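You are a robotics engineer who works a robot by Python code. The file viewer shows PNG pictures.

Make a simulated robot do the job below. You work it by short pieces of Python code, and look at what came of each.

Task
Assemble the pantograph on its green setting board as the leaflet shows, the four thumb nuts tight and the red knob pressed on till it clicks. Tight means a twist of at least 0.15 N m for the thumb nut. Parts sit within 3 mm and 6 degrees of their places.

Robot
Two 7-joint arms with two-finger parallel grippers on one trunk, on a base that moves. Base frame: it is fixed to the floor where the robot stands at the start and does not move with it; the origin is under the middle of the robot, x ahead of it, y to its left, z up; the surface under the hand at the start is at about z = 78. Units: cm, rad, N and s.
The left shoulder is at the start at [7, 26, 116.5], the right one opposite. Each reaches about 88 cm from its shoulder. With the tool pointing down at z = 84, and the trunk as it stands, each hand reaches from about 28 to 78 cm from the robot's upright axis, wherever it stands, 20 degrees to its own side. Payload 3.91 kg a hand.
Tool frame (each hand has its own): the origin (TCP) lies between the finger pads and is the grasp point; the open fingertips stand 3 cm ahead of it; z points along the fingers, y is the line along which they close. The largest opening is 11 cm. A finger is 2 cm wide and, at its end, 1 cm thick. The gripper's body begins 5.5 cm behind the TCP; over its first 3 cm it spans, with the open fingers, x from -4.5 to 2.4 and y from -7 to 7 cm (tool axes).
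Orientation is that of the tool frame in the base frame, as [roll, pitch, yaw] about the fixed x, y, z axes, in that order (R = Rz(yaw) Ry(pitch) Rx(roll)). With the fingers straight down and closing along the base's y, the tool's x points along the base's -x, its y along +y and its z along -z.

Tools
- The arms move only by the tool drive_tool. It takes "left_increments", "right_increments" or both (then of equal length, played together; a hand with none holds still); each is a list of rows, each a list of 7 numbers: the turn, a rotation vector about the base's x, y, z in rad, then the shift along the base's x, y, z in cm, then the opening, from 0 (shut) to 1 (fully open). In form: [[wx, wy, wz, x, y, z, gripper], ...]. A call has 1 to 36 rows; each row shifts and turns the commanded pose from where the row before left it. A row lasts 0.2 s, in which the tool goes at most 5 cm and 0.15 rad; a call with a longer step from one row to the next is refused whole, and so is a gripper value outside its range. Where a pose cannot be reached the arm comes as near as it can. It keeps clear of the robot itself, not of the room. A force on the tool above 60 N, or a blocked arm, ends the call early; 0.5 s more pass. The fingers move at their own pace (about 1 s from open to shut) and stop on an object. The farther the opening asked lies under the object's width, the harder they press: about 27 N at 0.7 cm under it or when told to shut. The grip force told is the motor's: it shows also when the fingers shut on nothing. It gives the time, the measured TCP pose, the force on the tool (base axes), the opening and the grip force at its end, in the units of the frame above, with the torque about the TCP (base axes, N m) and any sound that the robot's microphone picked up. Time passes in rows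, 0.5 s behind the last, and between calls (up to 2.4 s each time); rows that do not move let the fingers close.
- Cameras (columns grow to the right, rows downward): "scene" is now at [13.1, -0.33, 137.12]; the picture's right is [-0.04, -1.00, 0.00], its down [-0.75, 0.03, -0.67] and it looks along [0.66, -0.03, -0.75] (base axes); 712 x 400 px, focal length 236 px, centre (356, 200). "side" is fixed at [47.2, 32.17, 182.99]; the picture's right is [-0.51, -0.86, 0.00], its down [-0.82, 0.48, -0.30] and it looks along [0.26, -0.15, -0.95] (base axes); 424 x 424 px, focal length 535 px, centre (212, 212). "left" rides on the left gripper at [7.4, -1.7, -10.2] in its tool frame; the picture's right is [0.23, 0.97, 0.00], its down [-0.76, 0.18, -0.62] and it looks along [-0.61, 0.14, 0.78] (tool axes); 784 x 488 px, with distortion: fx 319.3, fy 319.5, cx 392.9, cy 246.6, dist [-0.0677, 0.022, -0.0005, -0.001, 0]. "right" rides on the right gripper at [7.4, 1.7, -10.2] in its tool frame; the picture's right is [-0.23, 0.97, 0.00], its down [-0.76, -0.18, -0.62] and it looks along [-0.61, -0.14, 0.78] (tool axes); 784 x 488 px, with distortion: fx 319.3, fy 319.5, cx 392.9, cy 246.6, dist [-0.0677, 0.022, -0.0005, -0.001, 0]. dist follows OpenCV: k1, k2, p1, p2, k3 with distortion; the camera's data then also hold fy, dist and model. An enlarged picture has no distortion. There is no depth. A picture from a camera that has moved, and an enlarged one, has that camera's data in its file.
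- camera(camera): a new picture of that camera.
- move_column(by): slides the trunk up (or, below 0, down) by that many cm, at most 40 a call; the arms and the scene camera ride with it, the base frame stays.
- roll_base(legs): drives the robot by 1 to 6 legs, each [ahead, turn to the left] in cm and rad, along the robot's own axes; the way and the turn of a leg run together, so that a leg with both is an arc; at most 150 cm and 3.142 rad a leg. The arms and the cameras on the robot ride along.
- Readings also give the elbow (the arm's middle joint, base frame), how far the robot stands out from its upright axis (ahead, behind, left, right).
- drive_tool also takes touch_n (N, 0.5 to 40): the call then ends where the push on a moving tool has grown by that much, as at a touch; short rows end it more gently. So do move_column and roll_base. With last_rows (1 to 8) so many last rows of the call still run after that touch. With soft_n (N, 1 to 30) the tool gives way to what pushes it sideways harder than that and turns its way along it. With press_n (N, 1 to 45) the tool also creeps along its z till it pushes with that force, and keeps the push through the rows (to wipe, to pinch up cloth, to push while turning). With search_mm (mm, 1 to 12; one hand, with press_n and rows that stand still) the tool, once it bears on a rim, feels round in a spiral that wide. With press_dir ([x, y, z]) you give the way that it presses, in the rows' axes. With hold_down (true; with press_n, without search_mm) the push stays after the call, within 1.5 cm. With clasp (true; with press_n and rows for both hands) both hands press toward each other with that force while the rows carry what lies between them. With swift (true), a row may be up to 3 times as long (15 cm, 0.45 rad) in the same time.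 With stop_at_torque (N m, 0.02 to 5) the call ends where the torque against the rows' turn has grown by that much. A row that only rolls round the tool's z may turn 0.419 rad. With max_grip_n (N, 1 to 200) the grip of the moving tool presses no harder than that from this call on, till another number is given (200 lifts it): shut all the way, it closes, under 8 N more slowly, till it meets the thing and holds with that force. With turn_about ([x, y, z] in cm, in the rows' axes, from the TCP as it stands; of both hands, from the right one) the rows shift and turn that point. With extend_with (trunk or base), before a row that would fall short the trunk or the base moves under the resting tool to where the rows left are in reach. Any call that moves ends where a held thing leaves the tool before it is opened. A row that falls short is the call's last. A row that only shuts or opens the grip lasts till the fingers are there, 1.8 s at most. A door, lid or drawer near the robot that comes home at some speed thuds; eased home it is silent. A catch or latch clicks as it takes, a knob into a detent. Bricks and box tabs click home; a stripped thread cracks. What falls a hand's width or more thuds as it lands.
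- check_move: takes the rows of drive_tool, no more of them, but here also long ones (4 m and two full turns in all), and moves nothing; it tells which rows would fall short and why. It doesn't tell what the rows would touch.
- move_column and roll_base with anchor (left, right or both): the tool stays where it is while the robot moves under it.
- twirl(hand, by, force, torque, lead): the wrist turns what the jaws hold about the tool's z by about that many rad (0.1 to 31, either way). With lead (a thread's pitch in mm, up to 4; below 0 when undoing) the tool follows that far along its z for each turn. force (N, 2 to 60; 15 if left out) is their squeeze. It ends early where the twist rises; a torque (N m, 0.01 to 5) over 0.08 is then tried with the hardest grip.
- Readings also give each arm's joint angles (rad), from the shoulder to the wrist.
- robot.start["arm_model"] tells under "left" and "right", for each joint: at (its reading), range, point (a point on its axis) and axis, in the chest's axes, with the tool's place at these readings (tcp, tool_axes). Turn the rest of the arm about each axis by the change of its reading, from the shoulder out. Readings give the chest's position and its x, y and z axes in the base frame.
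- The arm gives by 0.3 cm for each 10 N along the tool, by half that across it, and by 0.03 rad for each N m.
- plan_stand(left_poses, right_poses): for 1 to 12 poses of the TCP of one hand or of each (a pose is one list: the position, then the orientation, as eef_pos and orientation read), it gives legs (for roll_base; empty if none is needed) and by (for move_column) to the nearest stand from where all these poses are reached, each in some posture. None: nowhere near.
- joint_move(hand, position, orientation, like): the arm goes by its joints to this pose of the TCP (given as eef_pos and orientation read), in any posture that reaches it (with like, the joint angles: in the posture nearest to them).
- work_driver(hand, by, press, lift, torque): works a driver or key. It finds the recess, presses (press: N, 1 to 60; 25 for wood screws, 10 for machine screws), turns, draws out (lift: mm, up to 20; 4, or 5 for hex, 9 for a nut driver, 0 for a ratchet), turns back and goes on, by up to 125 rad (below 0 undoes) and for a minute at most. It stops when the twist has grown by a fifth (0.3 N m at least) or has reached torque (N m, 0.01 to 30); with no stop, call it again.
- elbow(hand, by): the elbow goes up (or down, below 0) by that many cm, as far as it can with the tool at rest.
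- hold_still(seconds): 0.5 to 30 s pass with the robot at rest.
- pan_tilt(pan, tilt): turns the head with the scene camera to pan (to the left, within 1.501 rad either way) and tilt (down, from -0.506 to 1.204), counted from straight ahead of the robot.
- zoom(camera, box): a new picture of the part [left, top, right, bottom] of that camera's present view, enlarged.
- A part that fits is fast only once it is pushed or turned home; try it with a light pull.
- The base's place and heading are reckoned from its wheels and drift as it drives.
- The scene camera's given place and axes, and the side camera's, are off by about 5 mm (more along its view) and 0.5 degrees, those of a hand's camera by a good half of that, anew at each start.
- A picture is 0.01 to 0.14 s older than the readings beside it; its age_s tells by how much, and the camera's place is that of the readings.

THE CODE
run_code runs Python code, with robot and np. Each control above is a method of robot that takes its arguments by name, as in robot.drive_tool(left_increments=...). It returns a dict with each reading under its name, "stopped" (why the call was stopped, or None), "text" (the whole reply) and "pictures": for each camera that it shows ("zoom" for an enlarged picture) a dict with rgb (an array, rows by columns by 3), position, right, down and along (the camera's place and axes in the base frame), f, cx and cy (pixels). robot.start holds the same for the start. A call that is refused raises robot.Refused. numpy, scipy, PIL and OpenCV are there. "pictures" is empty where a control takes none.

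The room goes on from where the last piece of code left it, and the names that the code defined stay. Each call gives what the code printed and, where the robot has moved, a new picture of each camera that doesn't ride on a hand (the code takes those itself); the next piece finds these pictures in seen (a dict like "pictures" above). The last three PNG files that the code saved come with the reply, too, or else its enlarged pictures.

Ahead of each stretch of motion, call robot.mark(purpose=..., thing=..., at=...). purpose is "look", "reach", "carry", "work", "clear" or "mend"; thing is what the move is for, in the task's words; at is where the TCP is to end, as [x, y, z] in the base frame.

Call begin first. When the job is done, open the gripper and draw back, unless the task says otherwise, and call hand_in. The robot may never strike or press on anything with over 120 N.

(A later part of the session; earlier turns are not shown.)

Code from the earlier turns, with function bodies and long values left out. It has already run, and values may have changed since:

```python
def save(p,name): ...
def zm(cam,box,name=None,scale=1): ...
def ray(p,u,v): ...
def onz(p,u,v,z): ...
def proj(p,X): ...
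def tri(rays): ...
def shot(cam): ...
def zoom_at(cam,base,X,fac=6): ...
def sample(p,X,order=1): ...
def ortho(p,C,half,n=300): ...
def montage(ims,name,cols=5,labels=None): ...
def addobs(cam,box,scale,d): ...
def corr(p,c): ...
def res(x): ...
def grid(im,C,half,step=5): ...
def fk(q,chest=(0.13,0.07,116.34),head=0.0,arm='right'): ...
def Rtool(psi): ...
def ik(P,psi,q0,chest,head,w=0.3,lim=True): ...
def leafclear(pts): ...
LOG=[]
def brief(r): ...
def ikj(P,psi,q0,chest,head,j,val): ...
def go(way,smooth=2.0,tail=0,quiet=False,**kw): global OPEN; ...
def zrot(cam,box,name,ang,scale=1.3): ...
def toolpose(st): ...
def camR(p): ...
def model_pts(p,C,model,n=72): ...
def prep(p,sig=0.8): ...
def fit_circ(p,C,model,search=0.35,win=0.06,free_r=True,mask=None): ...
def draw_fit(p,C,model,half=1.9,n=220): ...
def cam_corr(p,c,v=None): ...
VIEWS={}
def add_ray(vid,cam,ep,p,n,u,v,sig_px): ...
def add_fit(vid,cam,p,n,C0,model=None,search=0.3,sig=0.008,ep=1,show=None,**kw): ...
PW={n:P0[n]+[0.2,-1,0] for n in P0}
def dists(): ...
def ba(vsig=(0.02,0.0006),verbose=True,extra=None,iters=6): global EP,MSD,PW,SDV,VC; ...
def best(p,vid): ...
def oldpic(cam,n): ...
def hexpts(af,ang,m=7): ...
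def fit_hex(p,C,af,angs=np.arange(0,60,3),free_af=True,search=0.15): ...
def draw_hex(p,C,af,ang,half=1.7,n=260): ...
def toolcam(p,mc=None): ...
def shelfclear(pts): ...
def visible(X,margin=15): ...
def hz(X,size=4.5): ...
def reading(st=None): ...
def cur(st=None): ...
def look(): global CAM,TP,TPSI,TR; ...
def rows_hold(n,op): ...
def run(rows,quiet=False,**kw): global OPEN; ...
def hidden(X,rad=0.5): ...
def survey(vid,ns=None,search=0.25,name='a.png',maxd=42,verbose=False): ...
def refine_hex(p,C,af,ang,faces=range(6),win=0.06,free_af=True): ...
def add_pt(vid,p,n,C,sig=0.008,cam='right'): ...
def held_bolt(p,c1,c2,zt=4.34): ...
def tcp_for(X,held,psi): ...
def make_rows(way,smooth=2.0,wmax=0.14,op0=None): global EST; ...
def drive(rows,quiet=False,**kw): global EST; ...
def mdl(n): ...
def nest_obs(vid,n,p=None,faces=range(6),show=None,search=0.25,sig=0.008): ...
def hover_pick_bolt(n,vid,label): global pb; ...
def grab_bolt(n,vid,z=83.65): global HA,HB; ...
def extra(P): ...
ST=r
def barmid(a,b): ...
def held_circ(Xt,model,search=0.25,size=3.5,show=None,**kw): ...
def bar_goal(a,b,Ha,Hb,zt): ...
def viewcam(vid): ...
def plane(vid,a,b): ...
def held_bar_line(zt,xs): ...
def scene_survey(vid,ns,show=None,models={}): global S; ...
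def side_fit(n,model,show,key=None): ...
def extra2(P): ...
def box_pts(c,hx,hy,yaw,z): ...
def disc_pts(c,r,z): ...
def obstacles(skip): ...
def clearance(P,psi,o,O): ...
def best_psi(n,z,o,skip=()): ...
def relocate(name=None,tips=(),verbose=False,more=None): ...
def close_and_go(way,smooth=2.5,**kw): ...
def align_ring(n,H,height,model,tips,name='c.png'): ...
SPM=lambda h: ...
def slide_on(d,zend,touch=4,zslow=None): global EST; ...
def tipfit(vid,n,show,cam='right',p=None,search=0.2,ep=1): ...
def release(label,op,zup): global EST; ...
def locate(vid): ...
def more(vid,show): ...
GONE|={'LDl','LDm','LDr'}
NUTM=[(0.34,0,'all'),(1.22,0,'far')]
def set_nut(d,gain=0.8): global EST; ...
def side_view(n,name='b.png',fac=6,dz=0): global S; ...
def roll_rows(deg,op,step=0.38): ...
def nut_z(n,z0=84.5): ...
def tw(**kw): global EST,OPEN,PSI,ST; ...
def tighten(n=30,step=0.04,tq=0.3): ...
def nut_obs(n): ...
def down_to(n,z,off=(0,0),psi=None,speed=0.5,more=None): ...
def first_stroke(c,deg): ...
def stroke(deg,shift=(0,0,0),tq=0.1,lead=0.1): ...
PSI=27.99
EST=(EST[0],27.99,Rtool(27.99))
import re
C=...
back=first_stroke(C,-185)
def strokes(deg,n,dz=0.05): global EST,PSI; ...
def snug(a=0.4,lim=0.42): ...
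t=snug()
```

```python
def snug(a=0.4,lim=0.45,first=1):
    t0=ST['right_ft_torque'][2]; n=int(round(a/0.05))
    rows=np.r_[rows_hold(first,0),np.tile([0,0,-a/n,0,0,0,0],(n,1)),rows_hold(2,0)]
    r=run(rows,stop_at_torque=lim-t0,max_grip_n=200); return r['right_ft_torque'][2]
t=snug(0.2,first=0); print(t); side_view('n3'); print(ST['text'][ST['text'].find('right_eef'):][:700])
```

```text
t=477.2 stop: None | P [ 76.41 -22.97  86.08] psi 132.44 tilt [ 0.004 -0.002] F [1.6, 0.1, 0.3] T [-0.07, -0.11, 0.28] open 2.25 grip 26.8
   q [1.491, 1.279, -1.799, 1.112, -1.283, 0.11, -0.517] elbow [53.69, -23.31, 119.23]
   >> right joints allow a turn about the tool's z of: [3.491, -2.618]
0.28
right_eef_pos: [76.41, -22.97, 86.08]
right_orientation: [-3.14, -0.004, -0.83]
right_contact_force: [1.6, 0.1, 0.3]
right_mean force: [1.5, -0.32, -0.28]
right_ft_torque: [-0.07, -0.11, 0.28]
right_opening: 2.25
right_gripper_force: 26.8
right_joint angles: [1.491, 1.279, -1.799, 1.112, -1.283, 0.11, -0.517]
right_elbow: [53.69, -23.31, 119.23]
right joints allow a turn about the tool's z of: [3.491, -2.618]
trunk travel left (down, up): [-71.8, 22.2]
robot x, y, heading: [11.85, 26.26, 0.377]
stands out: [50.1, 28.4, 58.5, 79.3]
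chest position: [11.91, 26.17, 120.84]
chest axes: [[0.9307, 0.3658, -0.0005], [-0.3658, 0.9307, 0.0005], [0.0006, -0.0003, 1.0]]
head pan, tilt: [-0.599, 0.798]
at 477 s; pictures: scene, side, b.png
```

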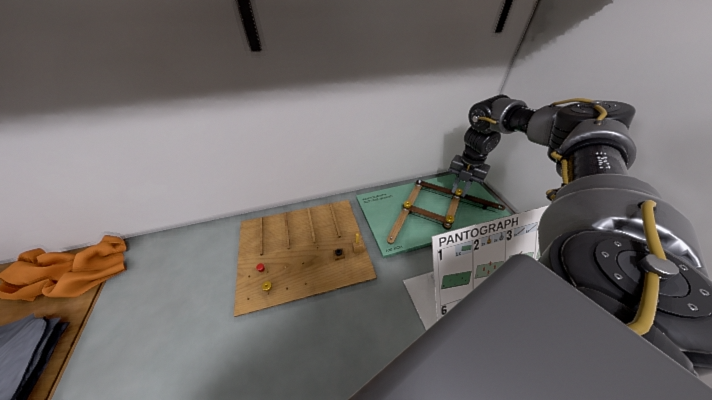

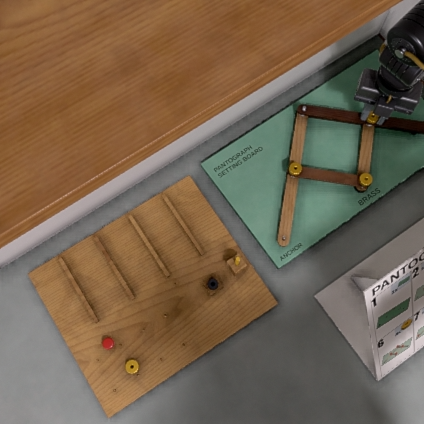

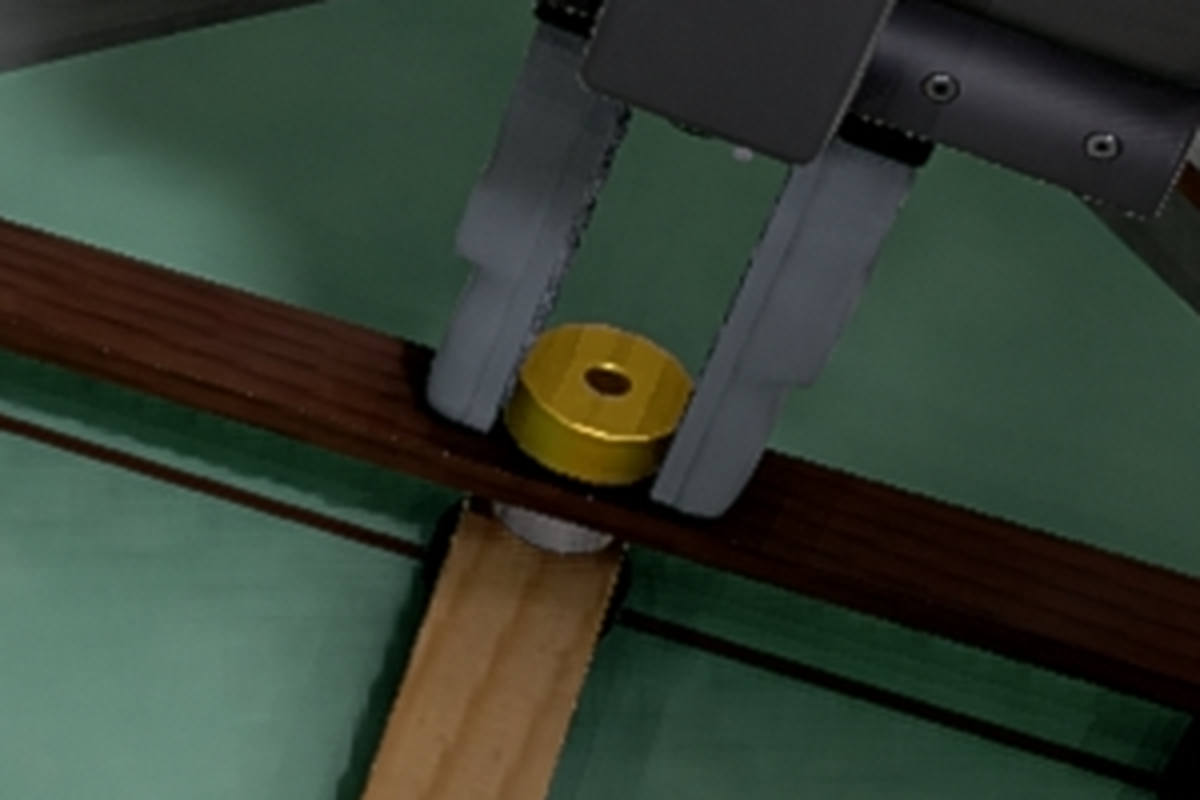

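```python
look(); P,psi=release('third thumb nut',3.4,89.5)
X=PW['nutD']; print(X,P,psi)
robot.mark(purpose='reach',thing='fourth thumb nut',at=[X[0],X[1],82.25])
way=[((P[0],P[1],89.0),psi,3.4,1.2),((P[0]-1,P[1]+4,91.3),psi+3,3.4,2.8),((65,19,91.3),165,3.4,4.0),((X[0]+1,X[1]-4,89.5),178,3.4,3.8),((X[0],X[1],87.5),180,3.4,2.0),((X[0],X[1],85.8),180,3.4,1.2)]
rows=make_rows(way); print(len(rows))
ck=robot.check_move(right_increments=rows.tolist())['text']; print(ck[:300])
if ck.startswith('every row'):
    r=run(rows)
    vid,show=relocate(more=nut_obs('nutD')); print(PW['nutD'],EST[:2])
    print(nut_z('n3',84.2)); save(CAM,'a.png')
    KZ2=hz([63.97,45.05,80],4.5); VK2=vid; save(KZ2,'c.png')
```

```text
[58.041 43.234 80.225] [ 76.483 -22.886  86.231] 132.42125054993912
26
every row is in reach
t=484.5 stop: None | P [58.09 43.31 85.47] psi 179.37 tilt [ 0.005 -0.002] F [0.8, 0.4, -0.3] T [0.01, 0.03, -0.04] open 3.34 grip 0.0
   q [1.62, -0.026, -1.981, 1.532, -1.166, 0.059, 0.375] elbow [61.8, 22.01, 121.15]
   >> right joints allow a turn about the tool's z of: [2.618, -3.665]
nutD [-0.062  0.034] [0.367 1.171] 0.014 REJECT
nutD [-0.062  0.035] [0.367 1.172] 0.014
right mount [-0.2921, 0.0223, 0.3414, -0.0019, 0.0015, -0.0025] +- [0.0153, 0.08, 0.0986, 0.0005, 0.0005, 0.0005] epoch [ 0.64  -0.919  0.099  0.     0.001 -0.01 ]
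r51 1 rms 0.17 vc [ 0.014 -0.043 -0.01 ] [0.477 0.154 0.025]
located [58.16  43.307 85.602] psi 179.35 tilt [ 0.004 -0.001] | plan-loc [-0.12 -0.07  0.2 ] 0.65 read-loc [-0.07  0.   -0.13] 0.02 cam-loc [-0.04  0.03  0.02] -0.00
[58.037 43.233 80.225] (array([58.16 , 43.307, 85.602]), np.float64(179.34954917846616))
nut top z 84.045 lateral [-0.166 -0.173] 0.042
84.04489721595613
at 485 s; pictures: scene, side, a.png, c.png
```

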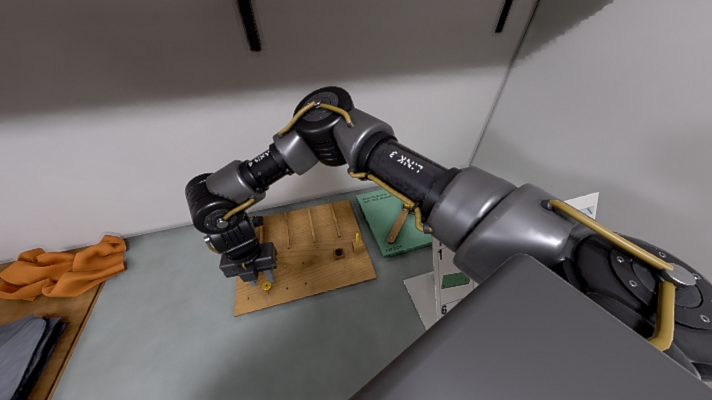

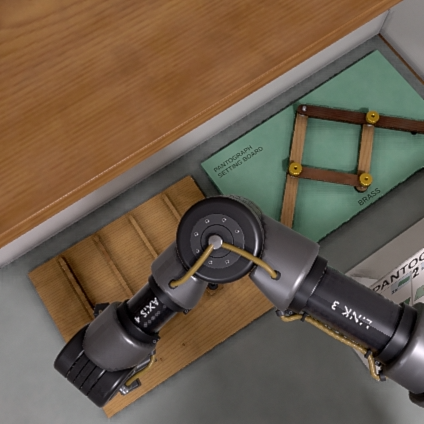

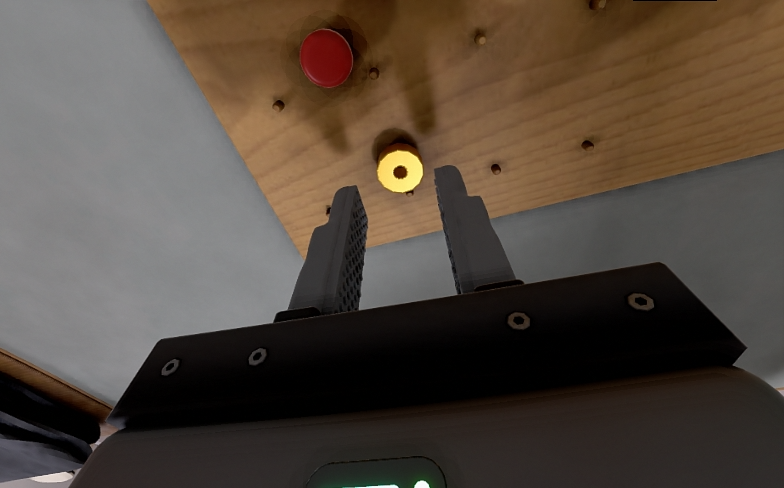

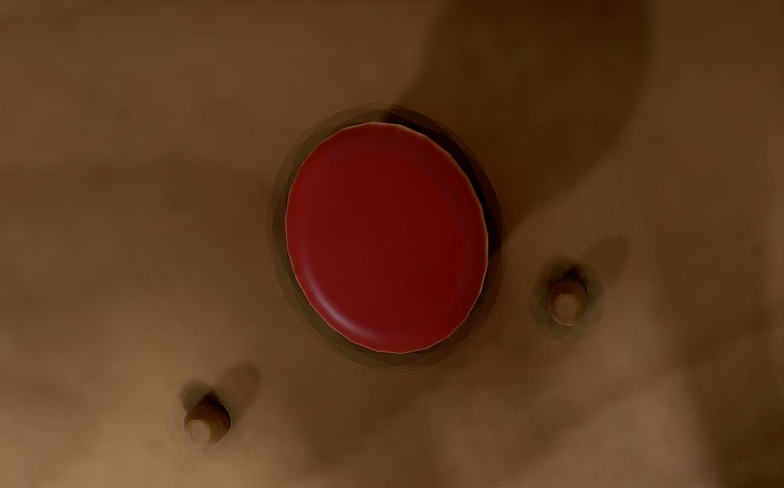

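```python
H=down_to('nutD',82.25,more=nut_obs('nutD'))
KZ3=hz([63.97,45.05,80],4.5); VK3=[k for k in VIEWS if k.startswith('r')][-1]
assert abs(H[0])<0.2 and abs(H[1])<0.25
GONE.add('nutD'); H[1]=0; ps=125; P,psi,_=EST
G=tcp_for(PW['t_n2']+[0,0,4.9],H,ps); print(G)
robot.mark(purpose='carry',thing='fourth thumb nut',at=[G[0],G[1],86.5])
way=[((P[0],P[1],84.6),psi,0,0.6),((P[0]+1,P[1]-1.5,89),psi-3,0,2.0),((P[0]+5,P[1]-9,91.3),165,0,3.0),((76,8,91.3),ps,0,4.0),((G[0]-1.5,G[1]+3.2,91.1),ps,0,3.4),(G,ps,0,1.5)]
rows=np.r_[rows_hold(1,0),make_rows(way,2.5,op0=0)]; print(len(rows))
ck=robot.check_move(right_increments=rows.tolist())['text']; print(ck[:300])
if ck.startswith('every row'):
    r=run(rows,max_grip_n=200)
    C,d,e=align_ring('n2',H,1.3,NUTM,['t_n2']); save(CAM,'a.png')
```

```text
t=486.7 stop: None | P [57.8  43.22 82.36] psi 179.37 tilt [ 0.005 -0.002] F [0.0, 0.8, -0.5] T [-0.04, 0.03, 0.01] open 3.34 grip 0.0
   q [1.557, -0.037, -2.012, 1.492, -1.133, 0.016, 0.349] elbow [61.22, 22.09, 118.79]
   >> right joints allow a turn about the tool's z of: [2.793, -3.665]
nutD [0.127 0.018] [0.398 1.158] 0.0029 REJECT
nutD [0.128 0.018] [0.398 1.159] 0.0028
right mount [-0.2924, 0.0264, 0.3413, -0.0019, 0.0014, -0.0024] +- [0.0152, 0.08, 0.0986, 0.0005, 0.0005, 0.0005] epoch [ 0.638 -0.914  0.099  0.     0.001 -0.01 ]
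r52 1 rms 0.33 vc [0.035 0.078 0.011] [-0.696  0.299  0.055]
located [57.909 43.223 82.321] psi 179.33 tilt [ 0.004 -0.001] | plan-loc [ 0.13  0.01 -0.07] 0.02 read-loc [-0.11 -0.    0.04] 0.04 cam-loc [ 0.08  0.02 -0.05] -0.01
in tool [ 0.126 -0.019  2.096]
[ 85.331 -11.954  90.835]
28
every row is in reach
t=492.9 stop: None | P [ 85.29 -11.98  90.72] psi 125.34 tilt [ 0.003 -0.004] F [0.9, 0.5, -0.3] T [0.02, 0.0, 0.03] open 2.33 grip 26.7
   q [1.756, 0.911, -2.243, 0.932, -1.197, 0.393, -0.183] elbow [61.46, -12.73, 123.14]
   >> right joints allow a turn about the tool's z of: [3.316, -2.967]
t_n2 [ 0.026 -0.089] [0.21] 0.008 REJECT
no features
held [ 0.021 -0.016  2.096] [0.362 1.21 ] 0.0107
tip - ring bottom [ 0.048 -0.095 -3.6  ]
at 493 s; pictures: scene, side, c.png, a.png
```

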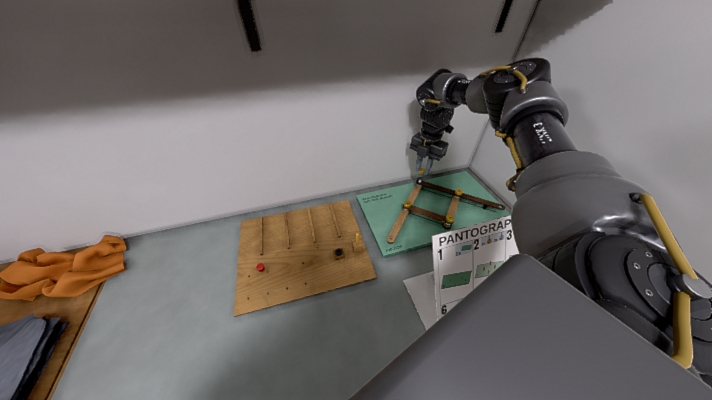

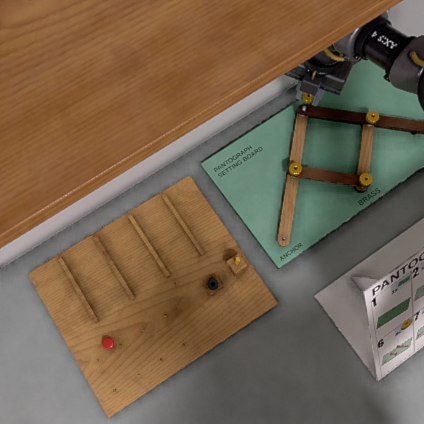

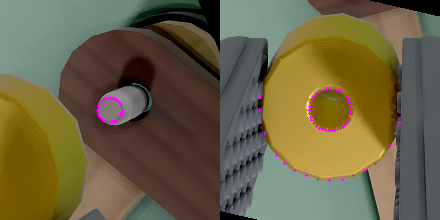

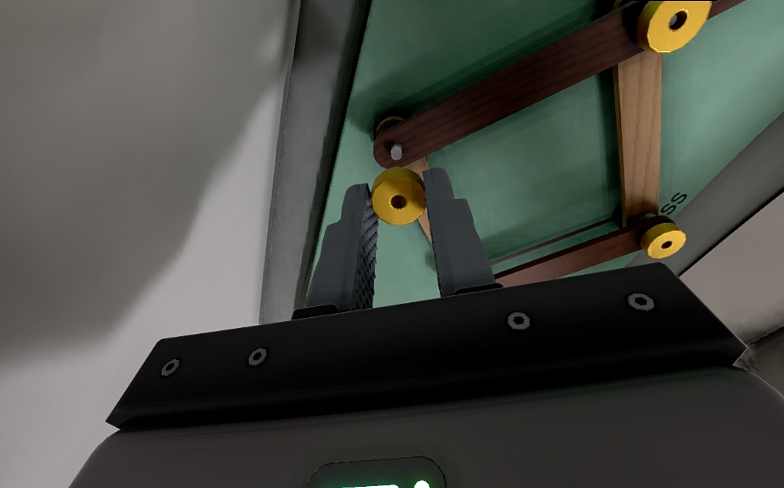

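```python
print(TP,TPSI,EST[:2])
Xt=TR.T@(PW['t_n2']-TP); print(Xt); sh=[]
Ct,rr,e=held_circ(Xt,[(0.2,0,'all')],show=sh,search=0.2,win=0.04,size=2); print(Ct,rr,e)
print('tip - nut bottom, world',TR@(Ct-(C+[0,0,1.3])))
montage(sh,'c.png',2); save(hz(PW['t_n2'],2),'a.png')
```

```text
[ 85.262 -11.996  90.59 ] 125.32998694206103 (array([ 85.331, -11.954,  90.835]), np.float64(125.0))
[ 0.101 -0.069  6.752]
[ 0.188 -0.038  6.752] [0.21] 0.008126505236103386
tip - nut bottom, world [ 0.128 -0.133 -3.355]
at 493 s; pictures: c.png, a.png
```

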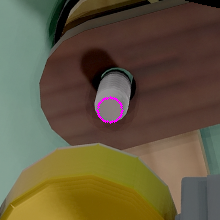

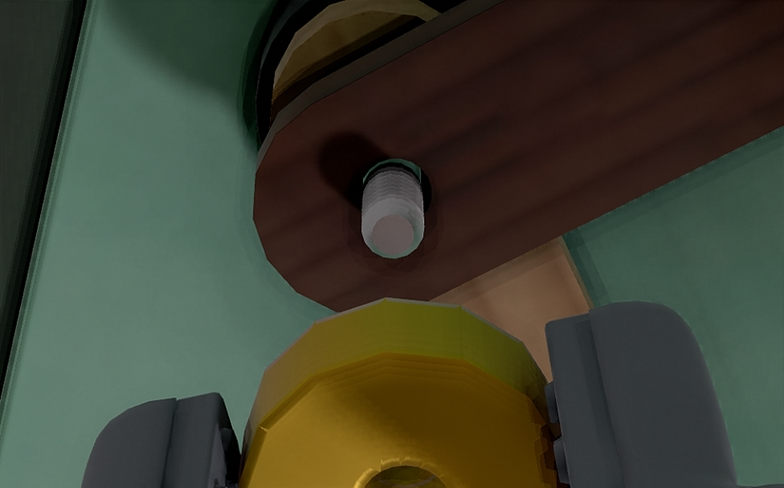

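```python
EST=(TP+[0,0,0.05],TPSI,Rtool(TPSI)); d=np.array([0.115,-0.12,-3.405])
ZT=set_nut(d); print('entered',ZT-TP[2]); side_view('n2')
```

```text
t=496.1 stop: None | P [ 85.42 -12.01  86.74] psi 125.34 tilt [ 0.003 -0.004] F [-0.1, 0.8, 0.3] T [0.0, 0.02, -0.01] open 2.33 grip 26.8
   q [1.648, 0.892, -2.225, 0.876, -1.119, 0.401, -0.178] elbow [61.82, -11.97, 120.63]
   >> right joints allow a turn about the tool's z of: [3.491, -2.967]
tip level 87.24 cam TCP [ 85.426 -12.136  86.633] aim [ 85.354 -12.092]
entered 0.6025879306382649
at 496 s; pictures: scene, side, b.png
```

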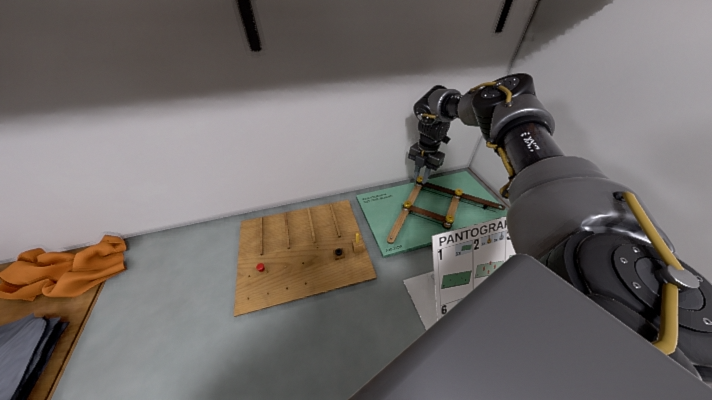

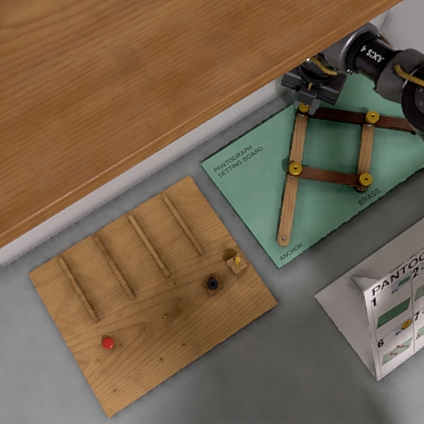

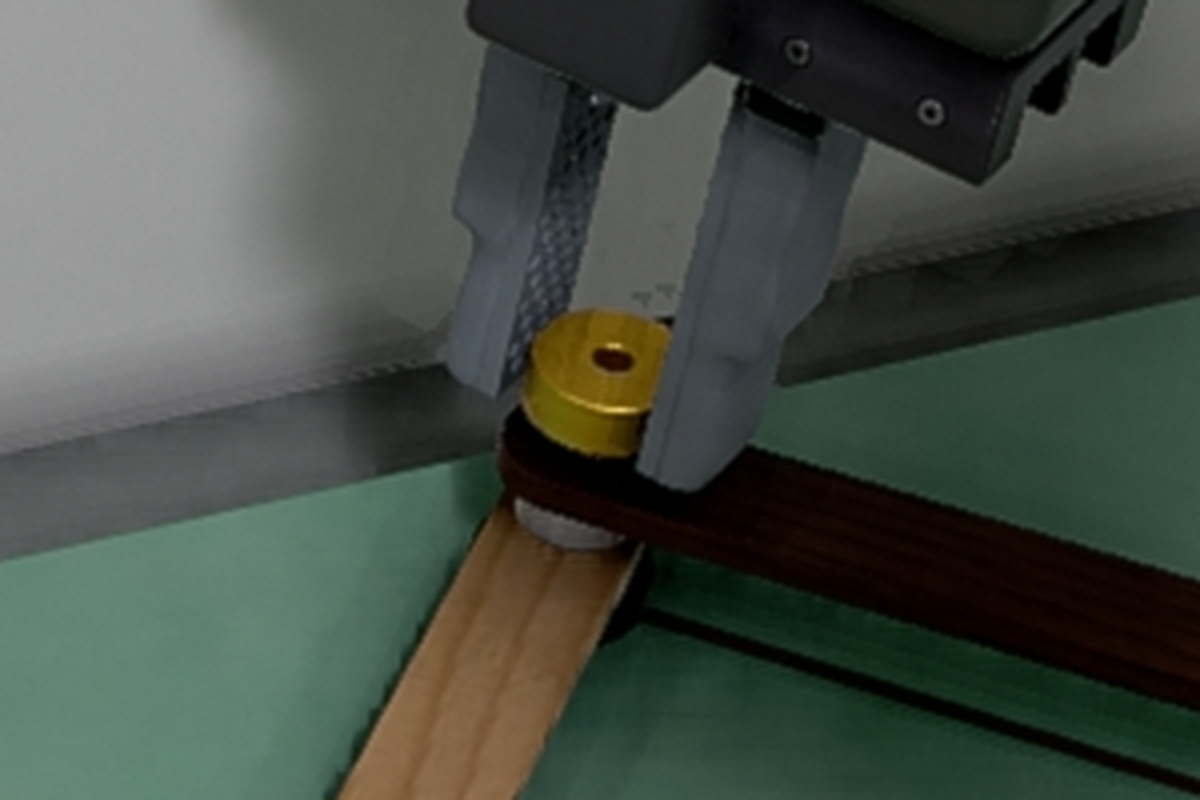

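```python
print(robot.check_move(right_increments=roll_rows(-180,0).tolist())['text'][:200])
robot.mark(purpose='work',thing='fourth thumb nut',at=[85.41,-12.05,86.2])
back=first_stroke(C,-165); print(back,ST['stopped'])
if not ST['stopped']:
    r=stroke(165,back); print(r['stopped'],reading()[:2])
side_view('n2'); look(); print(TP,TPSI)
```

```text
every row is in reach
t=500.9 stop: None | P [ 85.5  -12.16  86.52] psi -39.91 tilt [-0.002 -0.004] F [0.8, -0.3, 3.3] T [-0.01, 0.07, 0.02] open 2.33 grip 27.1
   q [1.386, 0.864, -1.463, 0.55, -1.454, -0.037, 2.318] elbow [62.46, -10.94, 115.92]
   >> right joints allow a turn about the tool's z of: [0.698, -5.76]
[-0.049  0.02   0.   ] None
t=505.5 stop: None | P [ 85.34 -12.26  86.28] psi 124.94 tilt [ 0.003 -0.005] F [-0.1, 0.7, -0.8] T [0.05, 0.05, -0.04] open 2.45 grip 8.0
   q [1.63, 0.883, -2.213, 0.852, -1.126, 0.405, -0.185] elbow [62.11, -11.99, 120.22]
   >> right joints allow a turn about the tool's z of: [3.491, -2.967]
t=508.0 stop: None | P [ 85.34 -12.28  86.23] psi -40.08 tilt [-0.001 -0.001] F [-0.6, 0.6, 1.1] T [-0.06, 0.02, 0.03] open 2.45 grip 8.5
   q [1.47, 0.883, -1.792, 0.681, -1.33, 0.188, 2.473] elbow [62.26, -11.51, 117.66]
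   >> right joints allow a turn about the tool's z of: [0.698, -5.76]
None (array([ 85.34, -12.28,  86.23]), np.float64(-40.08370642905297))
[ 85.338 -12.086  86.266] -40.118696887907
at 508 s; pictures: scene, side, b.png
```

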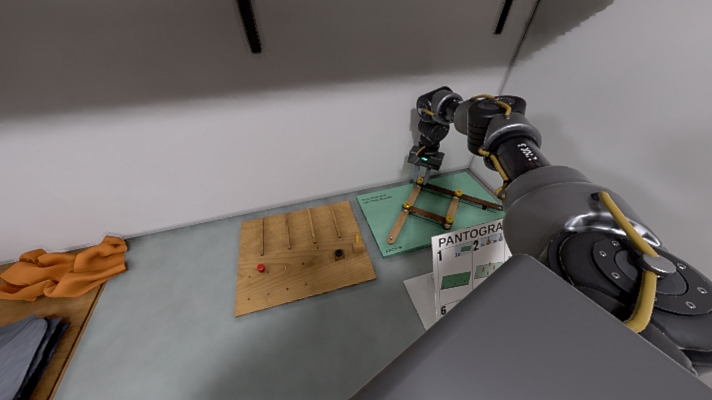

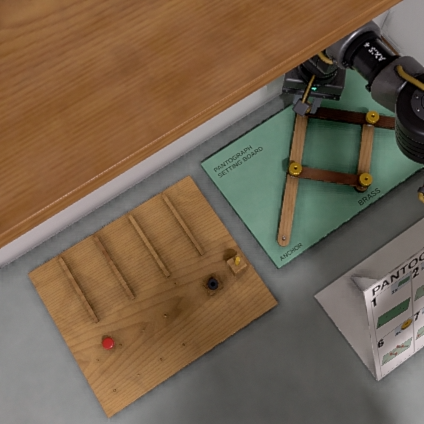

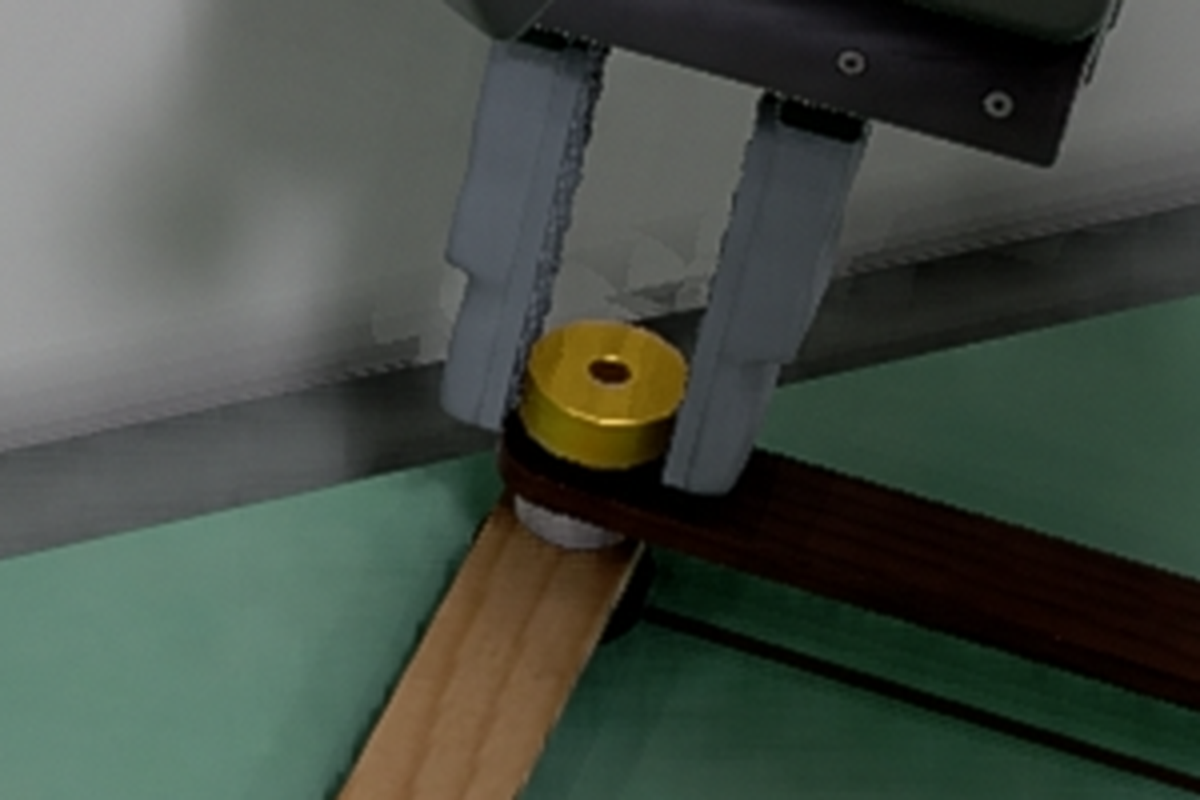

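```python
done=strokes(165,3,dz=0.06); side_view('n2'); look(); print(TP,TPSI,nut_z('n2',84.3))
```

```text
t=512.3 stop: None | P [ 85.42 -12.23  86.19] psi 125.23 tilt [-0.003  0.003] F [-0.1, -0.5, 2.0] T [0.01, -0.02, -0.04] open 2.29 grip 8.0
   q [1.628, 0.88, -2.215, 0.836, -1.129, 0.419, -0.201] elbow [62.45, -11.5, 119.98]
   >> right joints allow a turn about the tool's z of: [3.491, -2.967]
t=514.7 stop: None | P [ 85.39 -12.28  86.1 ] psi -39.85 tilt [0.002 0.001] F [-0.7, -0.6, 1.2] T [0.02, 0.07, 0.04] open 2.28 grip 8.2
   q [1.492, 0.895, -1.833, 0.723, -1.314, 0.206, 2.503] elbow [62.23, -11.63, 117.66]
   >> right joints allow a turn about the tool's z of: [0.698, -5.76]
t=518.9 stop: None | P [ 85.45 -12.15  86.31] psi 125.00 tilt [-0.002 -0.   ] F [-0.8, -0.6, 0.6] T [0.01, 0.05, 0.01] open 2.41 grip 8.1
   q [1.637, 0.88, -2.238, 0.85, -1.108, 0.428, -0.18] elbow [62.03, -11.31, 120.67]
   >> right joints allow a turn about the tool's z of: [3.491, -2.967]
t=521.3 stop: None | P [ 85.41 -12.13  86.26] psi -39.97 tilt [-0.003 -0.004] F [0.4, -0.3, 2.8] T [-0.03, 0.0, 0.02] open 2.41 grip 8.4
   q [1.504, 0.883, -1.859, 0.703, -1.319, 0.229, 2.499] elbow [62.28, -11.19, 117.67]
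   >> right joints allow a turn about the tool's z of: [0.698, -5.76]
t=525.5 stop: None | P [ 85.4  -12.11  86.26] psi 125.00 tilt [-0.002 -0.002] F [-0.2, -0.2, -0.7] T [0.01, 0.04, 0.0] open 2.41 grip 8.0
   q [1.644, 0.881, -2.238, 0.857, -1.117, 0.421, -0.178] elbow [62.29, -11.94, 120.56]
   >> right joints allow a turn about the tool's z of: [3.491, -2.967]
t=528.0 stop: None | P [ 85.52 -12.16  86.2 ] psi -40.08 tilt [-0.001  0.   ] F [-0.5, 0.1, -0.1] T [0.01, 0.01, 0.03] open 2.41 grip 7.6
   q [1.504, 0.888, -1.833, 0.703, -1.333, 0.209, 2.487] elbow [61.88, -11.64, 117.31]
   >> right joints allow a turn about the tool's z of: [0.698, -5.76]
nut top z 84.355 lateral [-0.    -0.001] 0.036
[ 85.37  -12.107  86.216] -40.01991798824292 84.35502131127964
at 528 s; pictures: scene, side, b.png
```

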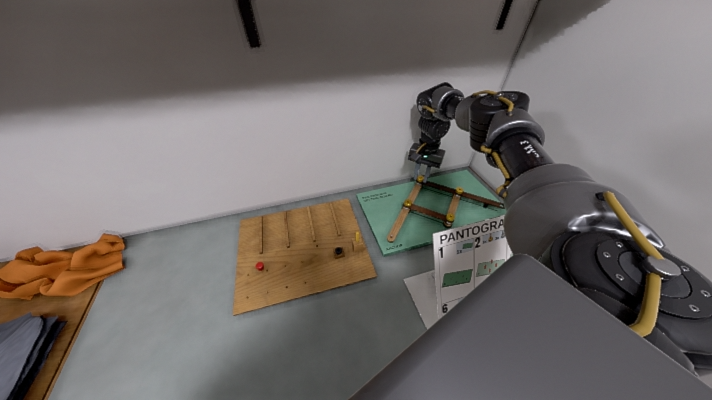

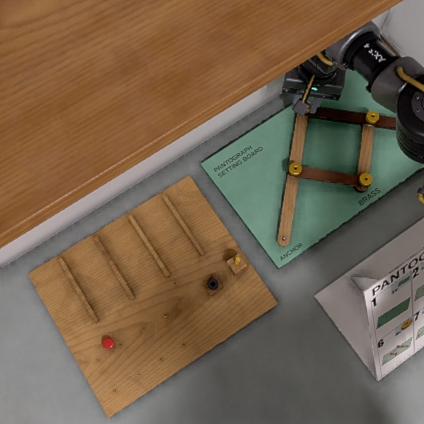

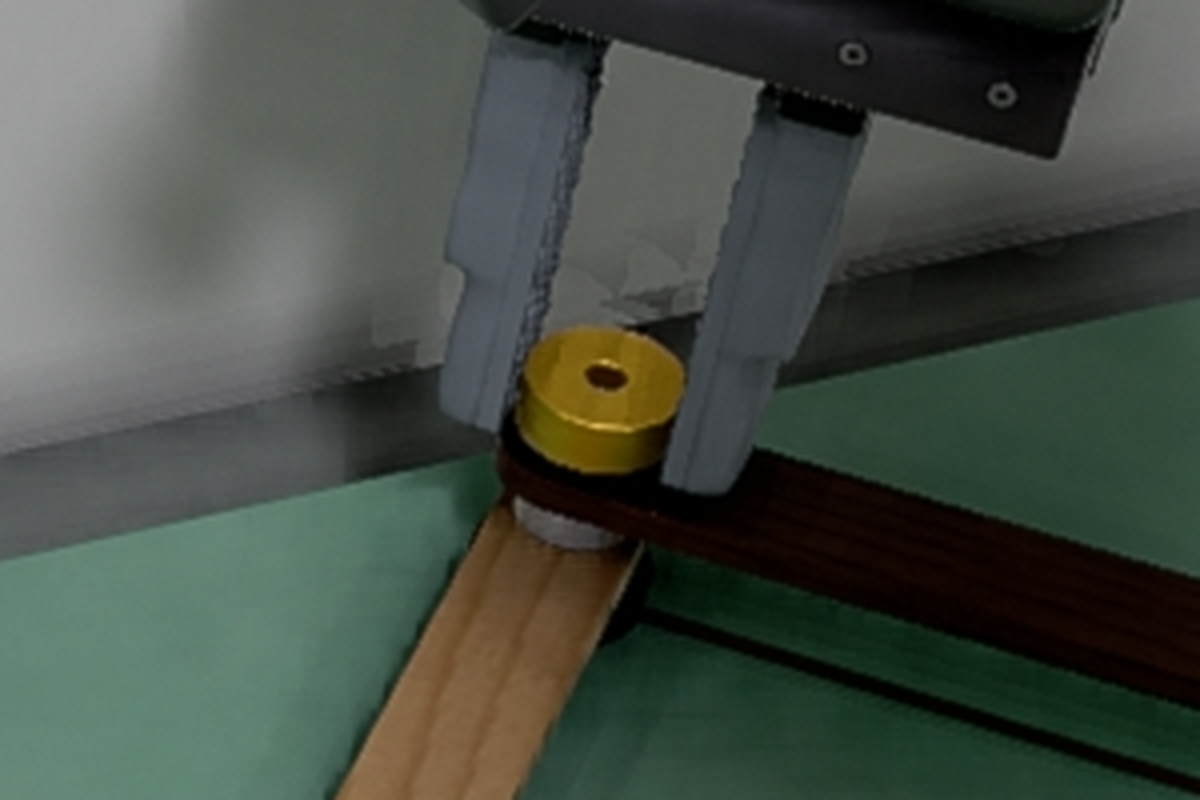

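```python
done=strokes(165,3,dz=0.05); side_view('n2'); look(); print(done,TP,TPSI,nut_z('n2',84.25))
```

```text
t=532.4 stop: None | P [ 85.5  -12.13  86.19] psi 125.05 tilt [-0.002  0.001] F [-1.0, -0.8, 0.4] T [0.03, 0.02, -0.01] open 2.29 grip 7.9
   q [1.635, 0.881, -2.211, 0.841, -1.136, 0.415, -0.197] elbow [62.5, -11.33, 119.78]
   >> right joints allow a turn about the tool's z of: [3.491, -2.967]
t=534.9 stop: None | P [ 85.5  -12.22  86.06] psi -40.08 tilt [-0.003 -0.002] F [-0.7, -0.3, 0.6] T [-0.03, -0.02, 0.0] open 2.29 grip 8.5
   q [1.456, 0.878, -1.737, 0.651, -1.361, 0.155, 2.442] elbow [62.33, -11.12, 117.5]
   >> right joints allow a turn about the tool's z of: [0.698, -5.76]
t=539.0 stop: None | P [ 85.33 -12.15  86.12] psi 125.00 tilt [-0.002 -0.002] F [0.1, -0.5, 0.8] T [-0.02, 0.04, 0.03] open 2.43 grip 8.2
   q [1.641, 0.883, -2.208, 0.846, -1.145, 0.407, -0.197] elbow [62.32, -11.3, 120.04]
   >> right joints allow a turn about the tool's z of: [3.491, -2.967]
t=541.6 stop: stopped in row 9 (right hand): the torque grew by the amount asked; the commanded pose is now the measured one | P [ 85.44 -12.17  86.05] psi -19.63 tilt [-0.004 -0.002] F [-0.5, 1.2, 0.1] T [-0.02, 0.0, 0.05] open 2.28 grip 7.2
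   q [1.532, 0.894, -1.883, 0.731, -1.323, 0.234, 2.161] elbow [62.42, -11.65, 117.32]
   >> right joints allow a turn about the tool's z of: [0.873, -5.411]
   >> stopped in row 9 (right hand): the torque grew by the amount asked; the commanded pose is now the measured one
stopped at psi -19.629113142882588 after 1 full strokes
nut top z 84.264 lateral [-0.018 -0.028] 0.03
True [ 85.335 -12.093  85.999] -19.808197793807988 84.26393722555564
at 542 s; pictures: scene, side, b.png
```

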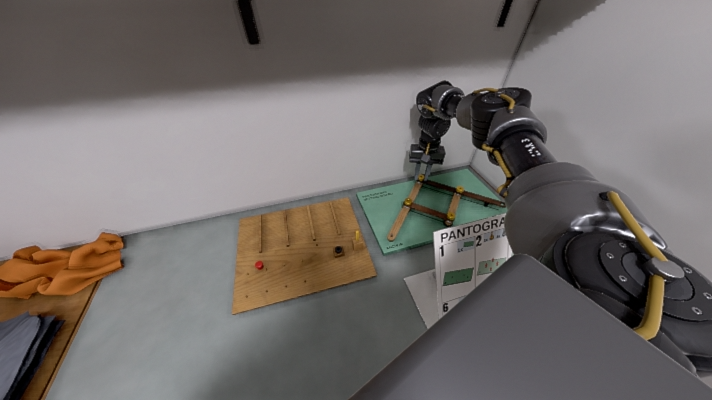

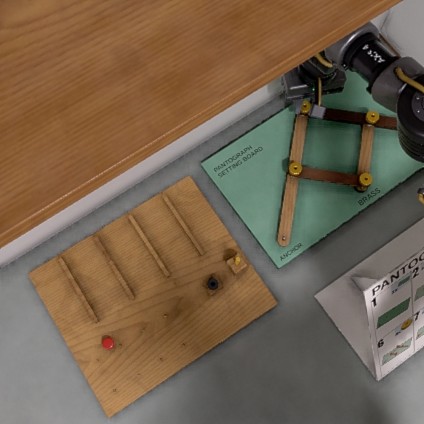

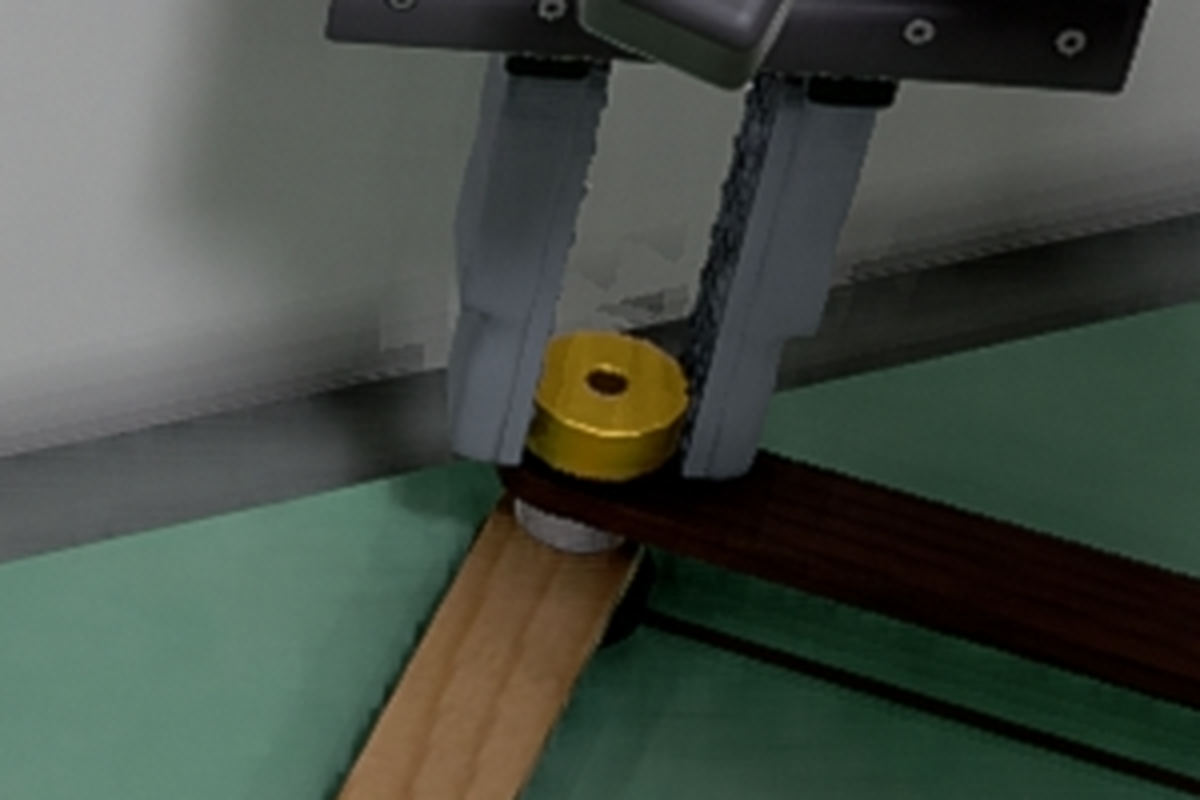

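```python
t=snug(0.45); print(t)
if t<0.25 and not ST['stopped']:
    t=snug(min(0.25,max(0.05,round((0.29-t)/0.65/0.05)*0.05)),first=0); print(t)
side_view('n2')
```

```text
t=546.2 stop: None | P [ 85.45 -12.18  86.05] psi -44.95 tilt [-0.005 -0.   ] F [-1.6, -0.2, -1.1] T [0.16, -0.09, 0.21] open 2.24 grip 27.2
   q [1.524, 0.892, -1.845, 0.712, -1.347, 0.215, 2.58] elbow [62.01, -11.41, 117.08]
   >> right joints allow a turn about the tool's z of: [0.524, -5.934]
0.21
t=547.1 stop: stopped in row 3 (right hand): the torque grew by the amount asked; the commanded pose is now the measured one | P [ 85.47 -12.21  86.05] psi -47.70 tilt [-0.005  0.003] F [0.0, 0.0, 0.2] T [0.03, -0.04, -0.2] open 2.24 grip 26.4
   q [1.517, 0.89, -1.827, 0.698, -1.354, 0.208, 2.615] elbow [62.08, -11.7, 117.18]
   >> right joints allow a turn about the tool's z of: [0.524, -5.934]
   >> stopped in row 3 (right hand): the torque grew by the amount asked; the commanded pose is now the measured one
-0.2
at 547 s; pictures: scene, side, b.png
```

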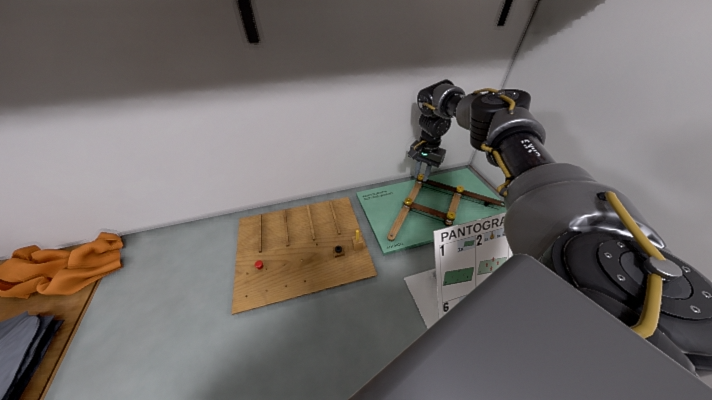

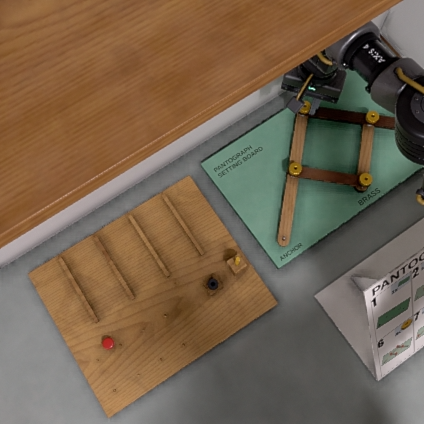

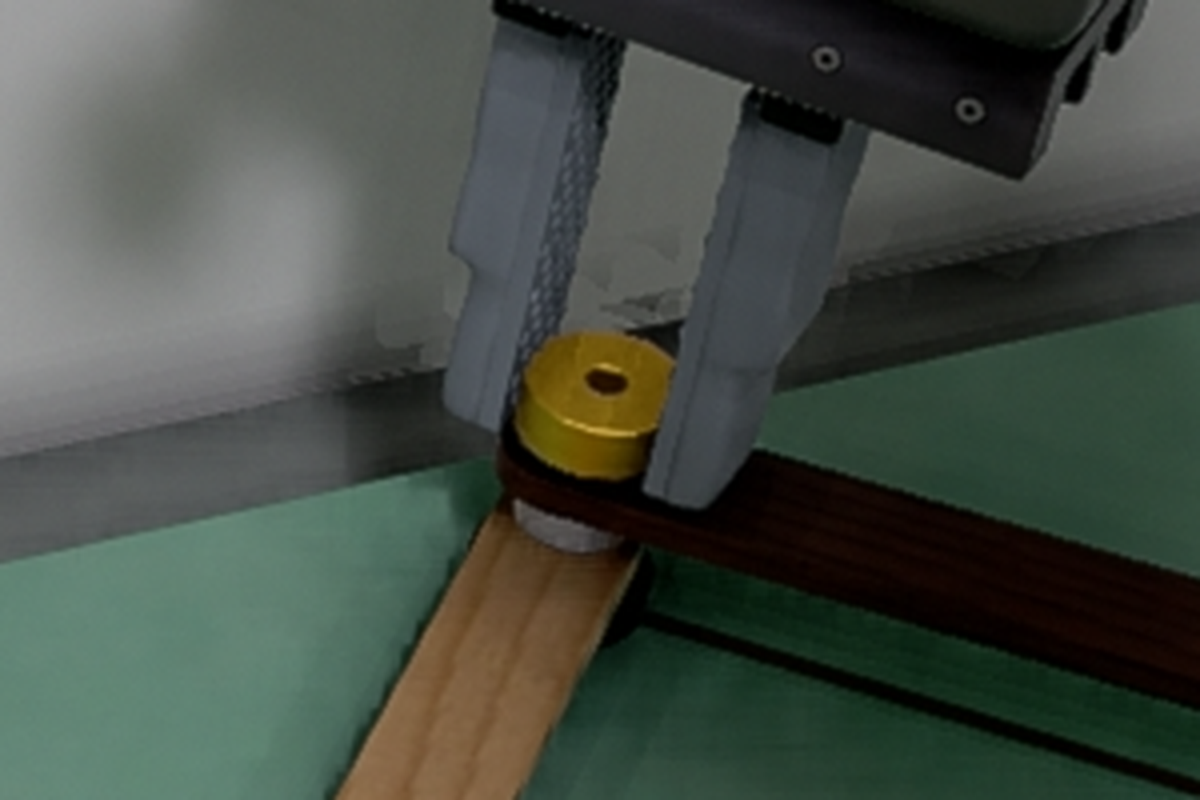

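```python
rows=np.r_[np.tile([0,0,-0.025,0,0,0,0],(3,1)),rows_hold(2,0)]
r=run(rows,max_grip_n=200); look(); print(TP,TPSI)
print([l for l in r['text'].split('\n') if 'sound' in l or 'micro' in l or 'crack' in l])
print([ (i,l) for i,e in enumerate(LOG) for l in e.split('\n') if re.search('sound|heard|crack|click|thud',l)])
```

```text
t=548.2 stop: None | P [ 85.46 -12.2   86.04] psi -50.91 tilt [-0.003  0.001] F [2.6, -0.8, 0.1] T [-0.09, 0.12, 0.37] open 2.24 grip 27.1
   q [1.511, 0.895, -1.806, 0.705, -1.36, 0.19, 2.669] elbow [62.24, -11.49, 116.78]
   >> right joints allow a turn about the tool's z of: [0.349, -6.109]
[ 85.452 -12.176  86.098] -50.96425623283102
[]
[]
at 548 s; pictures: scene, side
```

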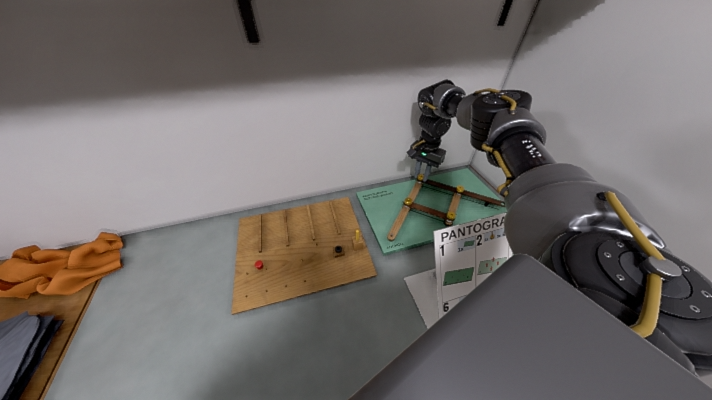

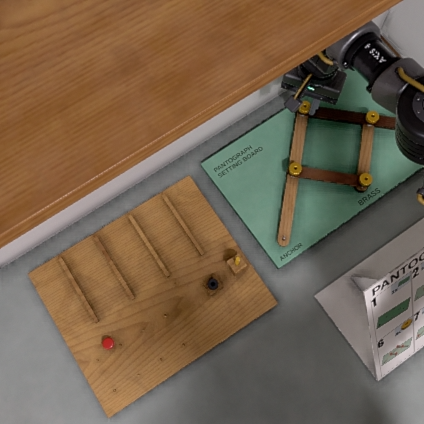

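```python
P,psi=release('fourth thumb nut',3.4,89.5)
X=PW['holder']; print(X,P,psi)
robot.mark(purpose='reach',thing='black pencil holder',at=[X[0],X[1],83.3])
way=[((P[0],P[1],89.0),psi,3.4,1.2),((P[0]-2,P[1]+3.5,90.8),psi+12,3.4,2.8),((X[0]+2.5,X[1]-2.5,90.8),45,3.2,3.6),((X[0],X[1],89),45,3.2,1.8),((X[0],X[1],86.5),45,3.2,1.2)]
rows=make_rows(way); print(len(rows))
ck=robot.check_move(right_increments=rows.tolist())['text']; print(ck[:300])
# the way on to the big hole
for ps,z in [(22,90.2),(22,86.1),(180,90.2),(180,86.1)]:
    ex=np.array([[0,0,0,0,0,6,0.2],[0,0,np.radians(ps-45),67.55-X[0],-33.65-X[1],z-92.5+(4.1 if z<88 else 0),0.2]]+([[0,0,0,0,0,-4.1,0.2]] if z<88 else []))
    print(ps,z,robot.check_move(right_increments=np.r_[rows,ex].tolist())['text'][:300])
if ck.startswith('every row'):
    r=run(rows)
    vid,show=relocate(verbose=True); print(PW['holder'],EST[:2])
    print(nut_z('n2',84.2),nut_z('n3',84.2)); save(CAM,'a.png')
    HZ2=hz([63.6,22.64,80.6],4); VH2=vid; save(HZ2,'c.png')
```

```text
[63.601 22.645 81.04 ] [ 85.452 -12.176  86.098] -50.96425623283102
21
every row is in reach
22 90.2 right hand would fall short: row 23 (row 23: joint 3, 5 at its end (1 is at the shoulder); short by 14.1 cm and 0.105 rad; another posture of the arm reaches the last pose; with extend_with the robot looks for a place from which the rows are in reach)
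22 86.1 right hand would fall short: row 23 (row 23: joint 3, 5 at its end (1 is at the shoulder); short by 14.1 cm and 0.105 rad; another posture of the arm reaches the last pose; with extend_with the robot looks for a place from which the rows are in reach)
180 90.2 right hand would fall short: row 23 (row 23: joint 3, 5 at its end (1 is at the shoulder); short by 14.2 cm and 0.576 rad; another posture of the arm reaches the last pose; with extend_with the robot looks for a place from which the rows are in reach)
180 86.1 right hand would fall short: row 23 (row 23: joint 3, 5 at its end (1 is at the shoulder); short by 14.2 cm and 0.576 rad; another posture of the arm reaches the last pose; with extend_with the robot looks for a place from which the rows are in reach)
t=553.6 stop: None | P [63.52 22.71 86.52] psi 44.15 tilt [ 0.003 -0.001] F [0.7, 0.1, -0.6] T [0.01, -0.01, -0.03] open 3.23 grip 0.0
   q [1.7, 0.536, -2.014, 1.976, -1.183, -0.045, 2.58] elbow [65.59, 1.01, 122.28]
   >> right joints allow a turn about the tool's z of: [0.349, -5.585]
no features
[63.601 22.645 81.04 ] (array([63.601, 22.645, 86.5  ]), np.float64(45.0))
nut top z 84.293 lateral [-0.006 -0.009] 0.031
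nut top z 84.270 lateral [0.01 0.01] 0.028
84.29336925683958 84.26957324778078
at 554 s; pictures: scene, side, a.png, c.png
```

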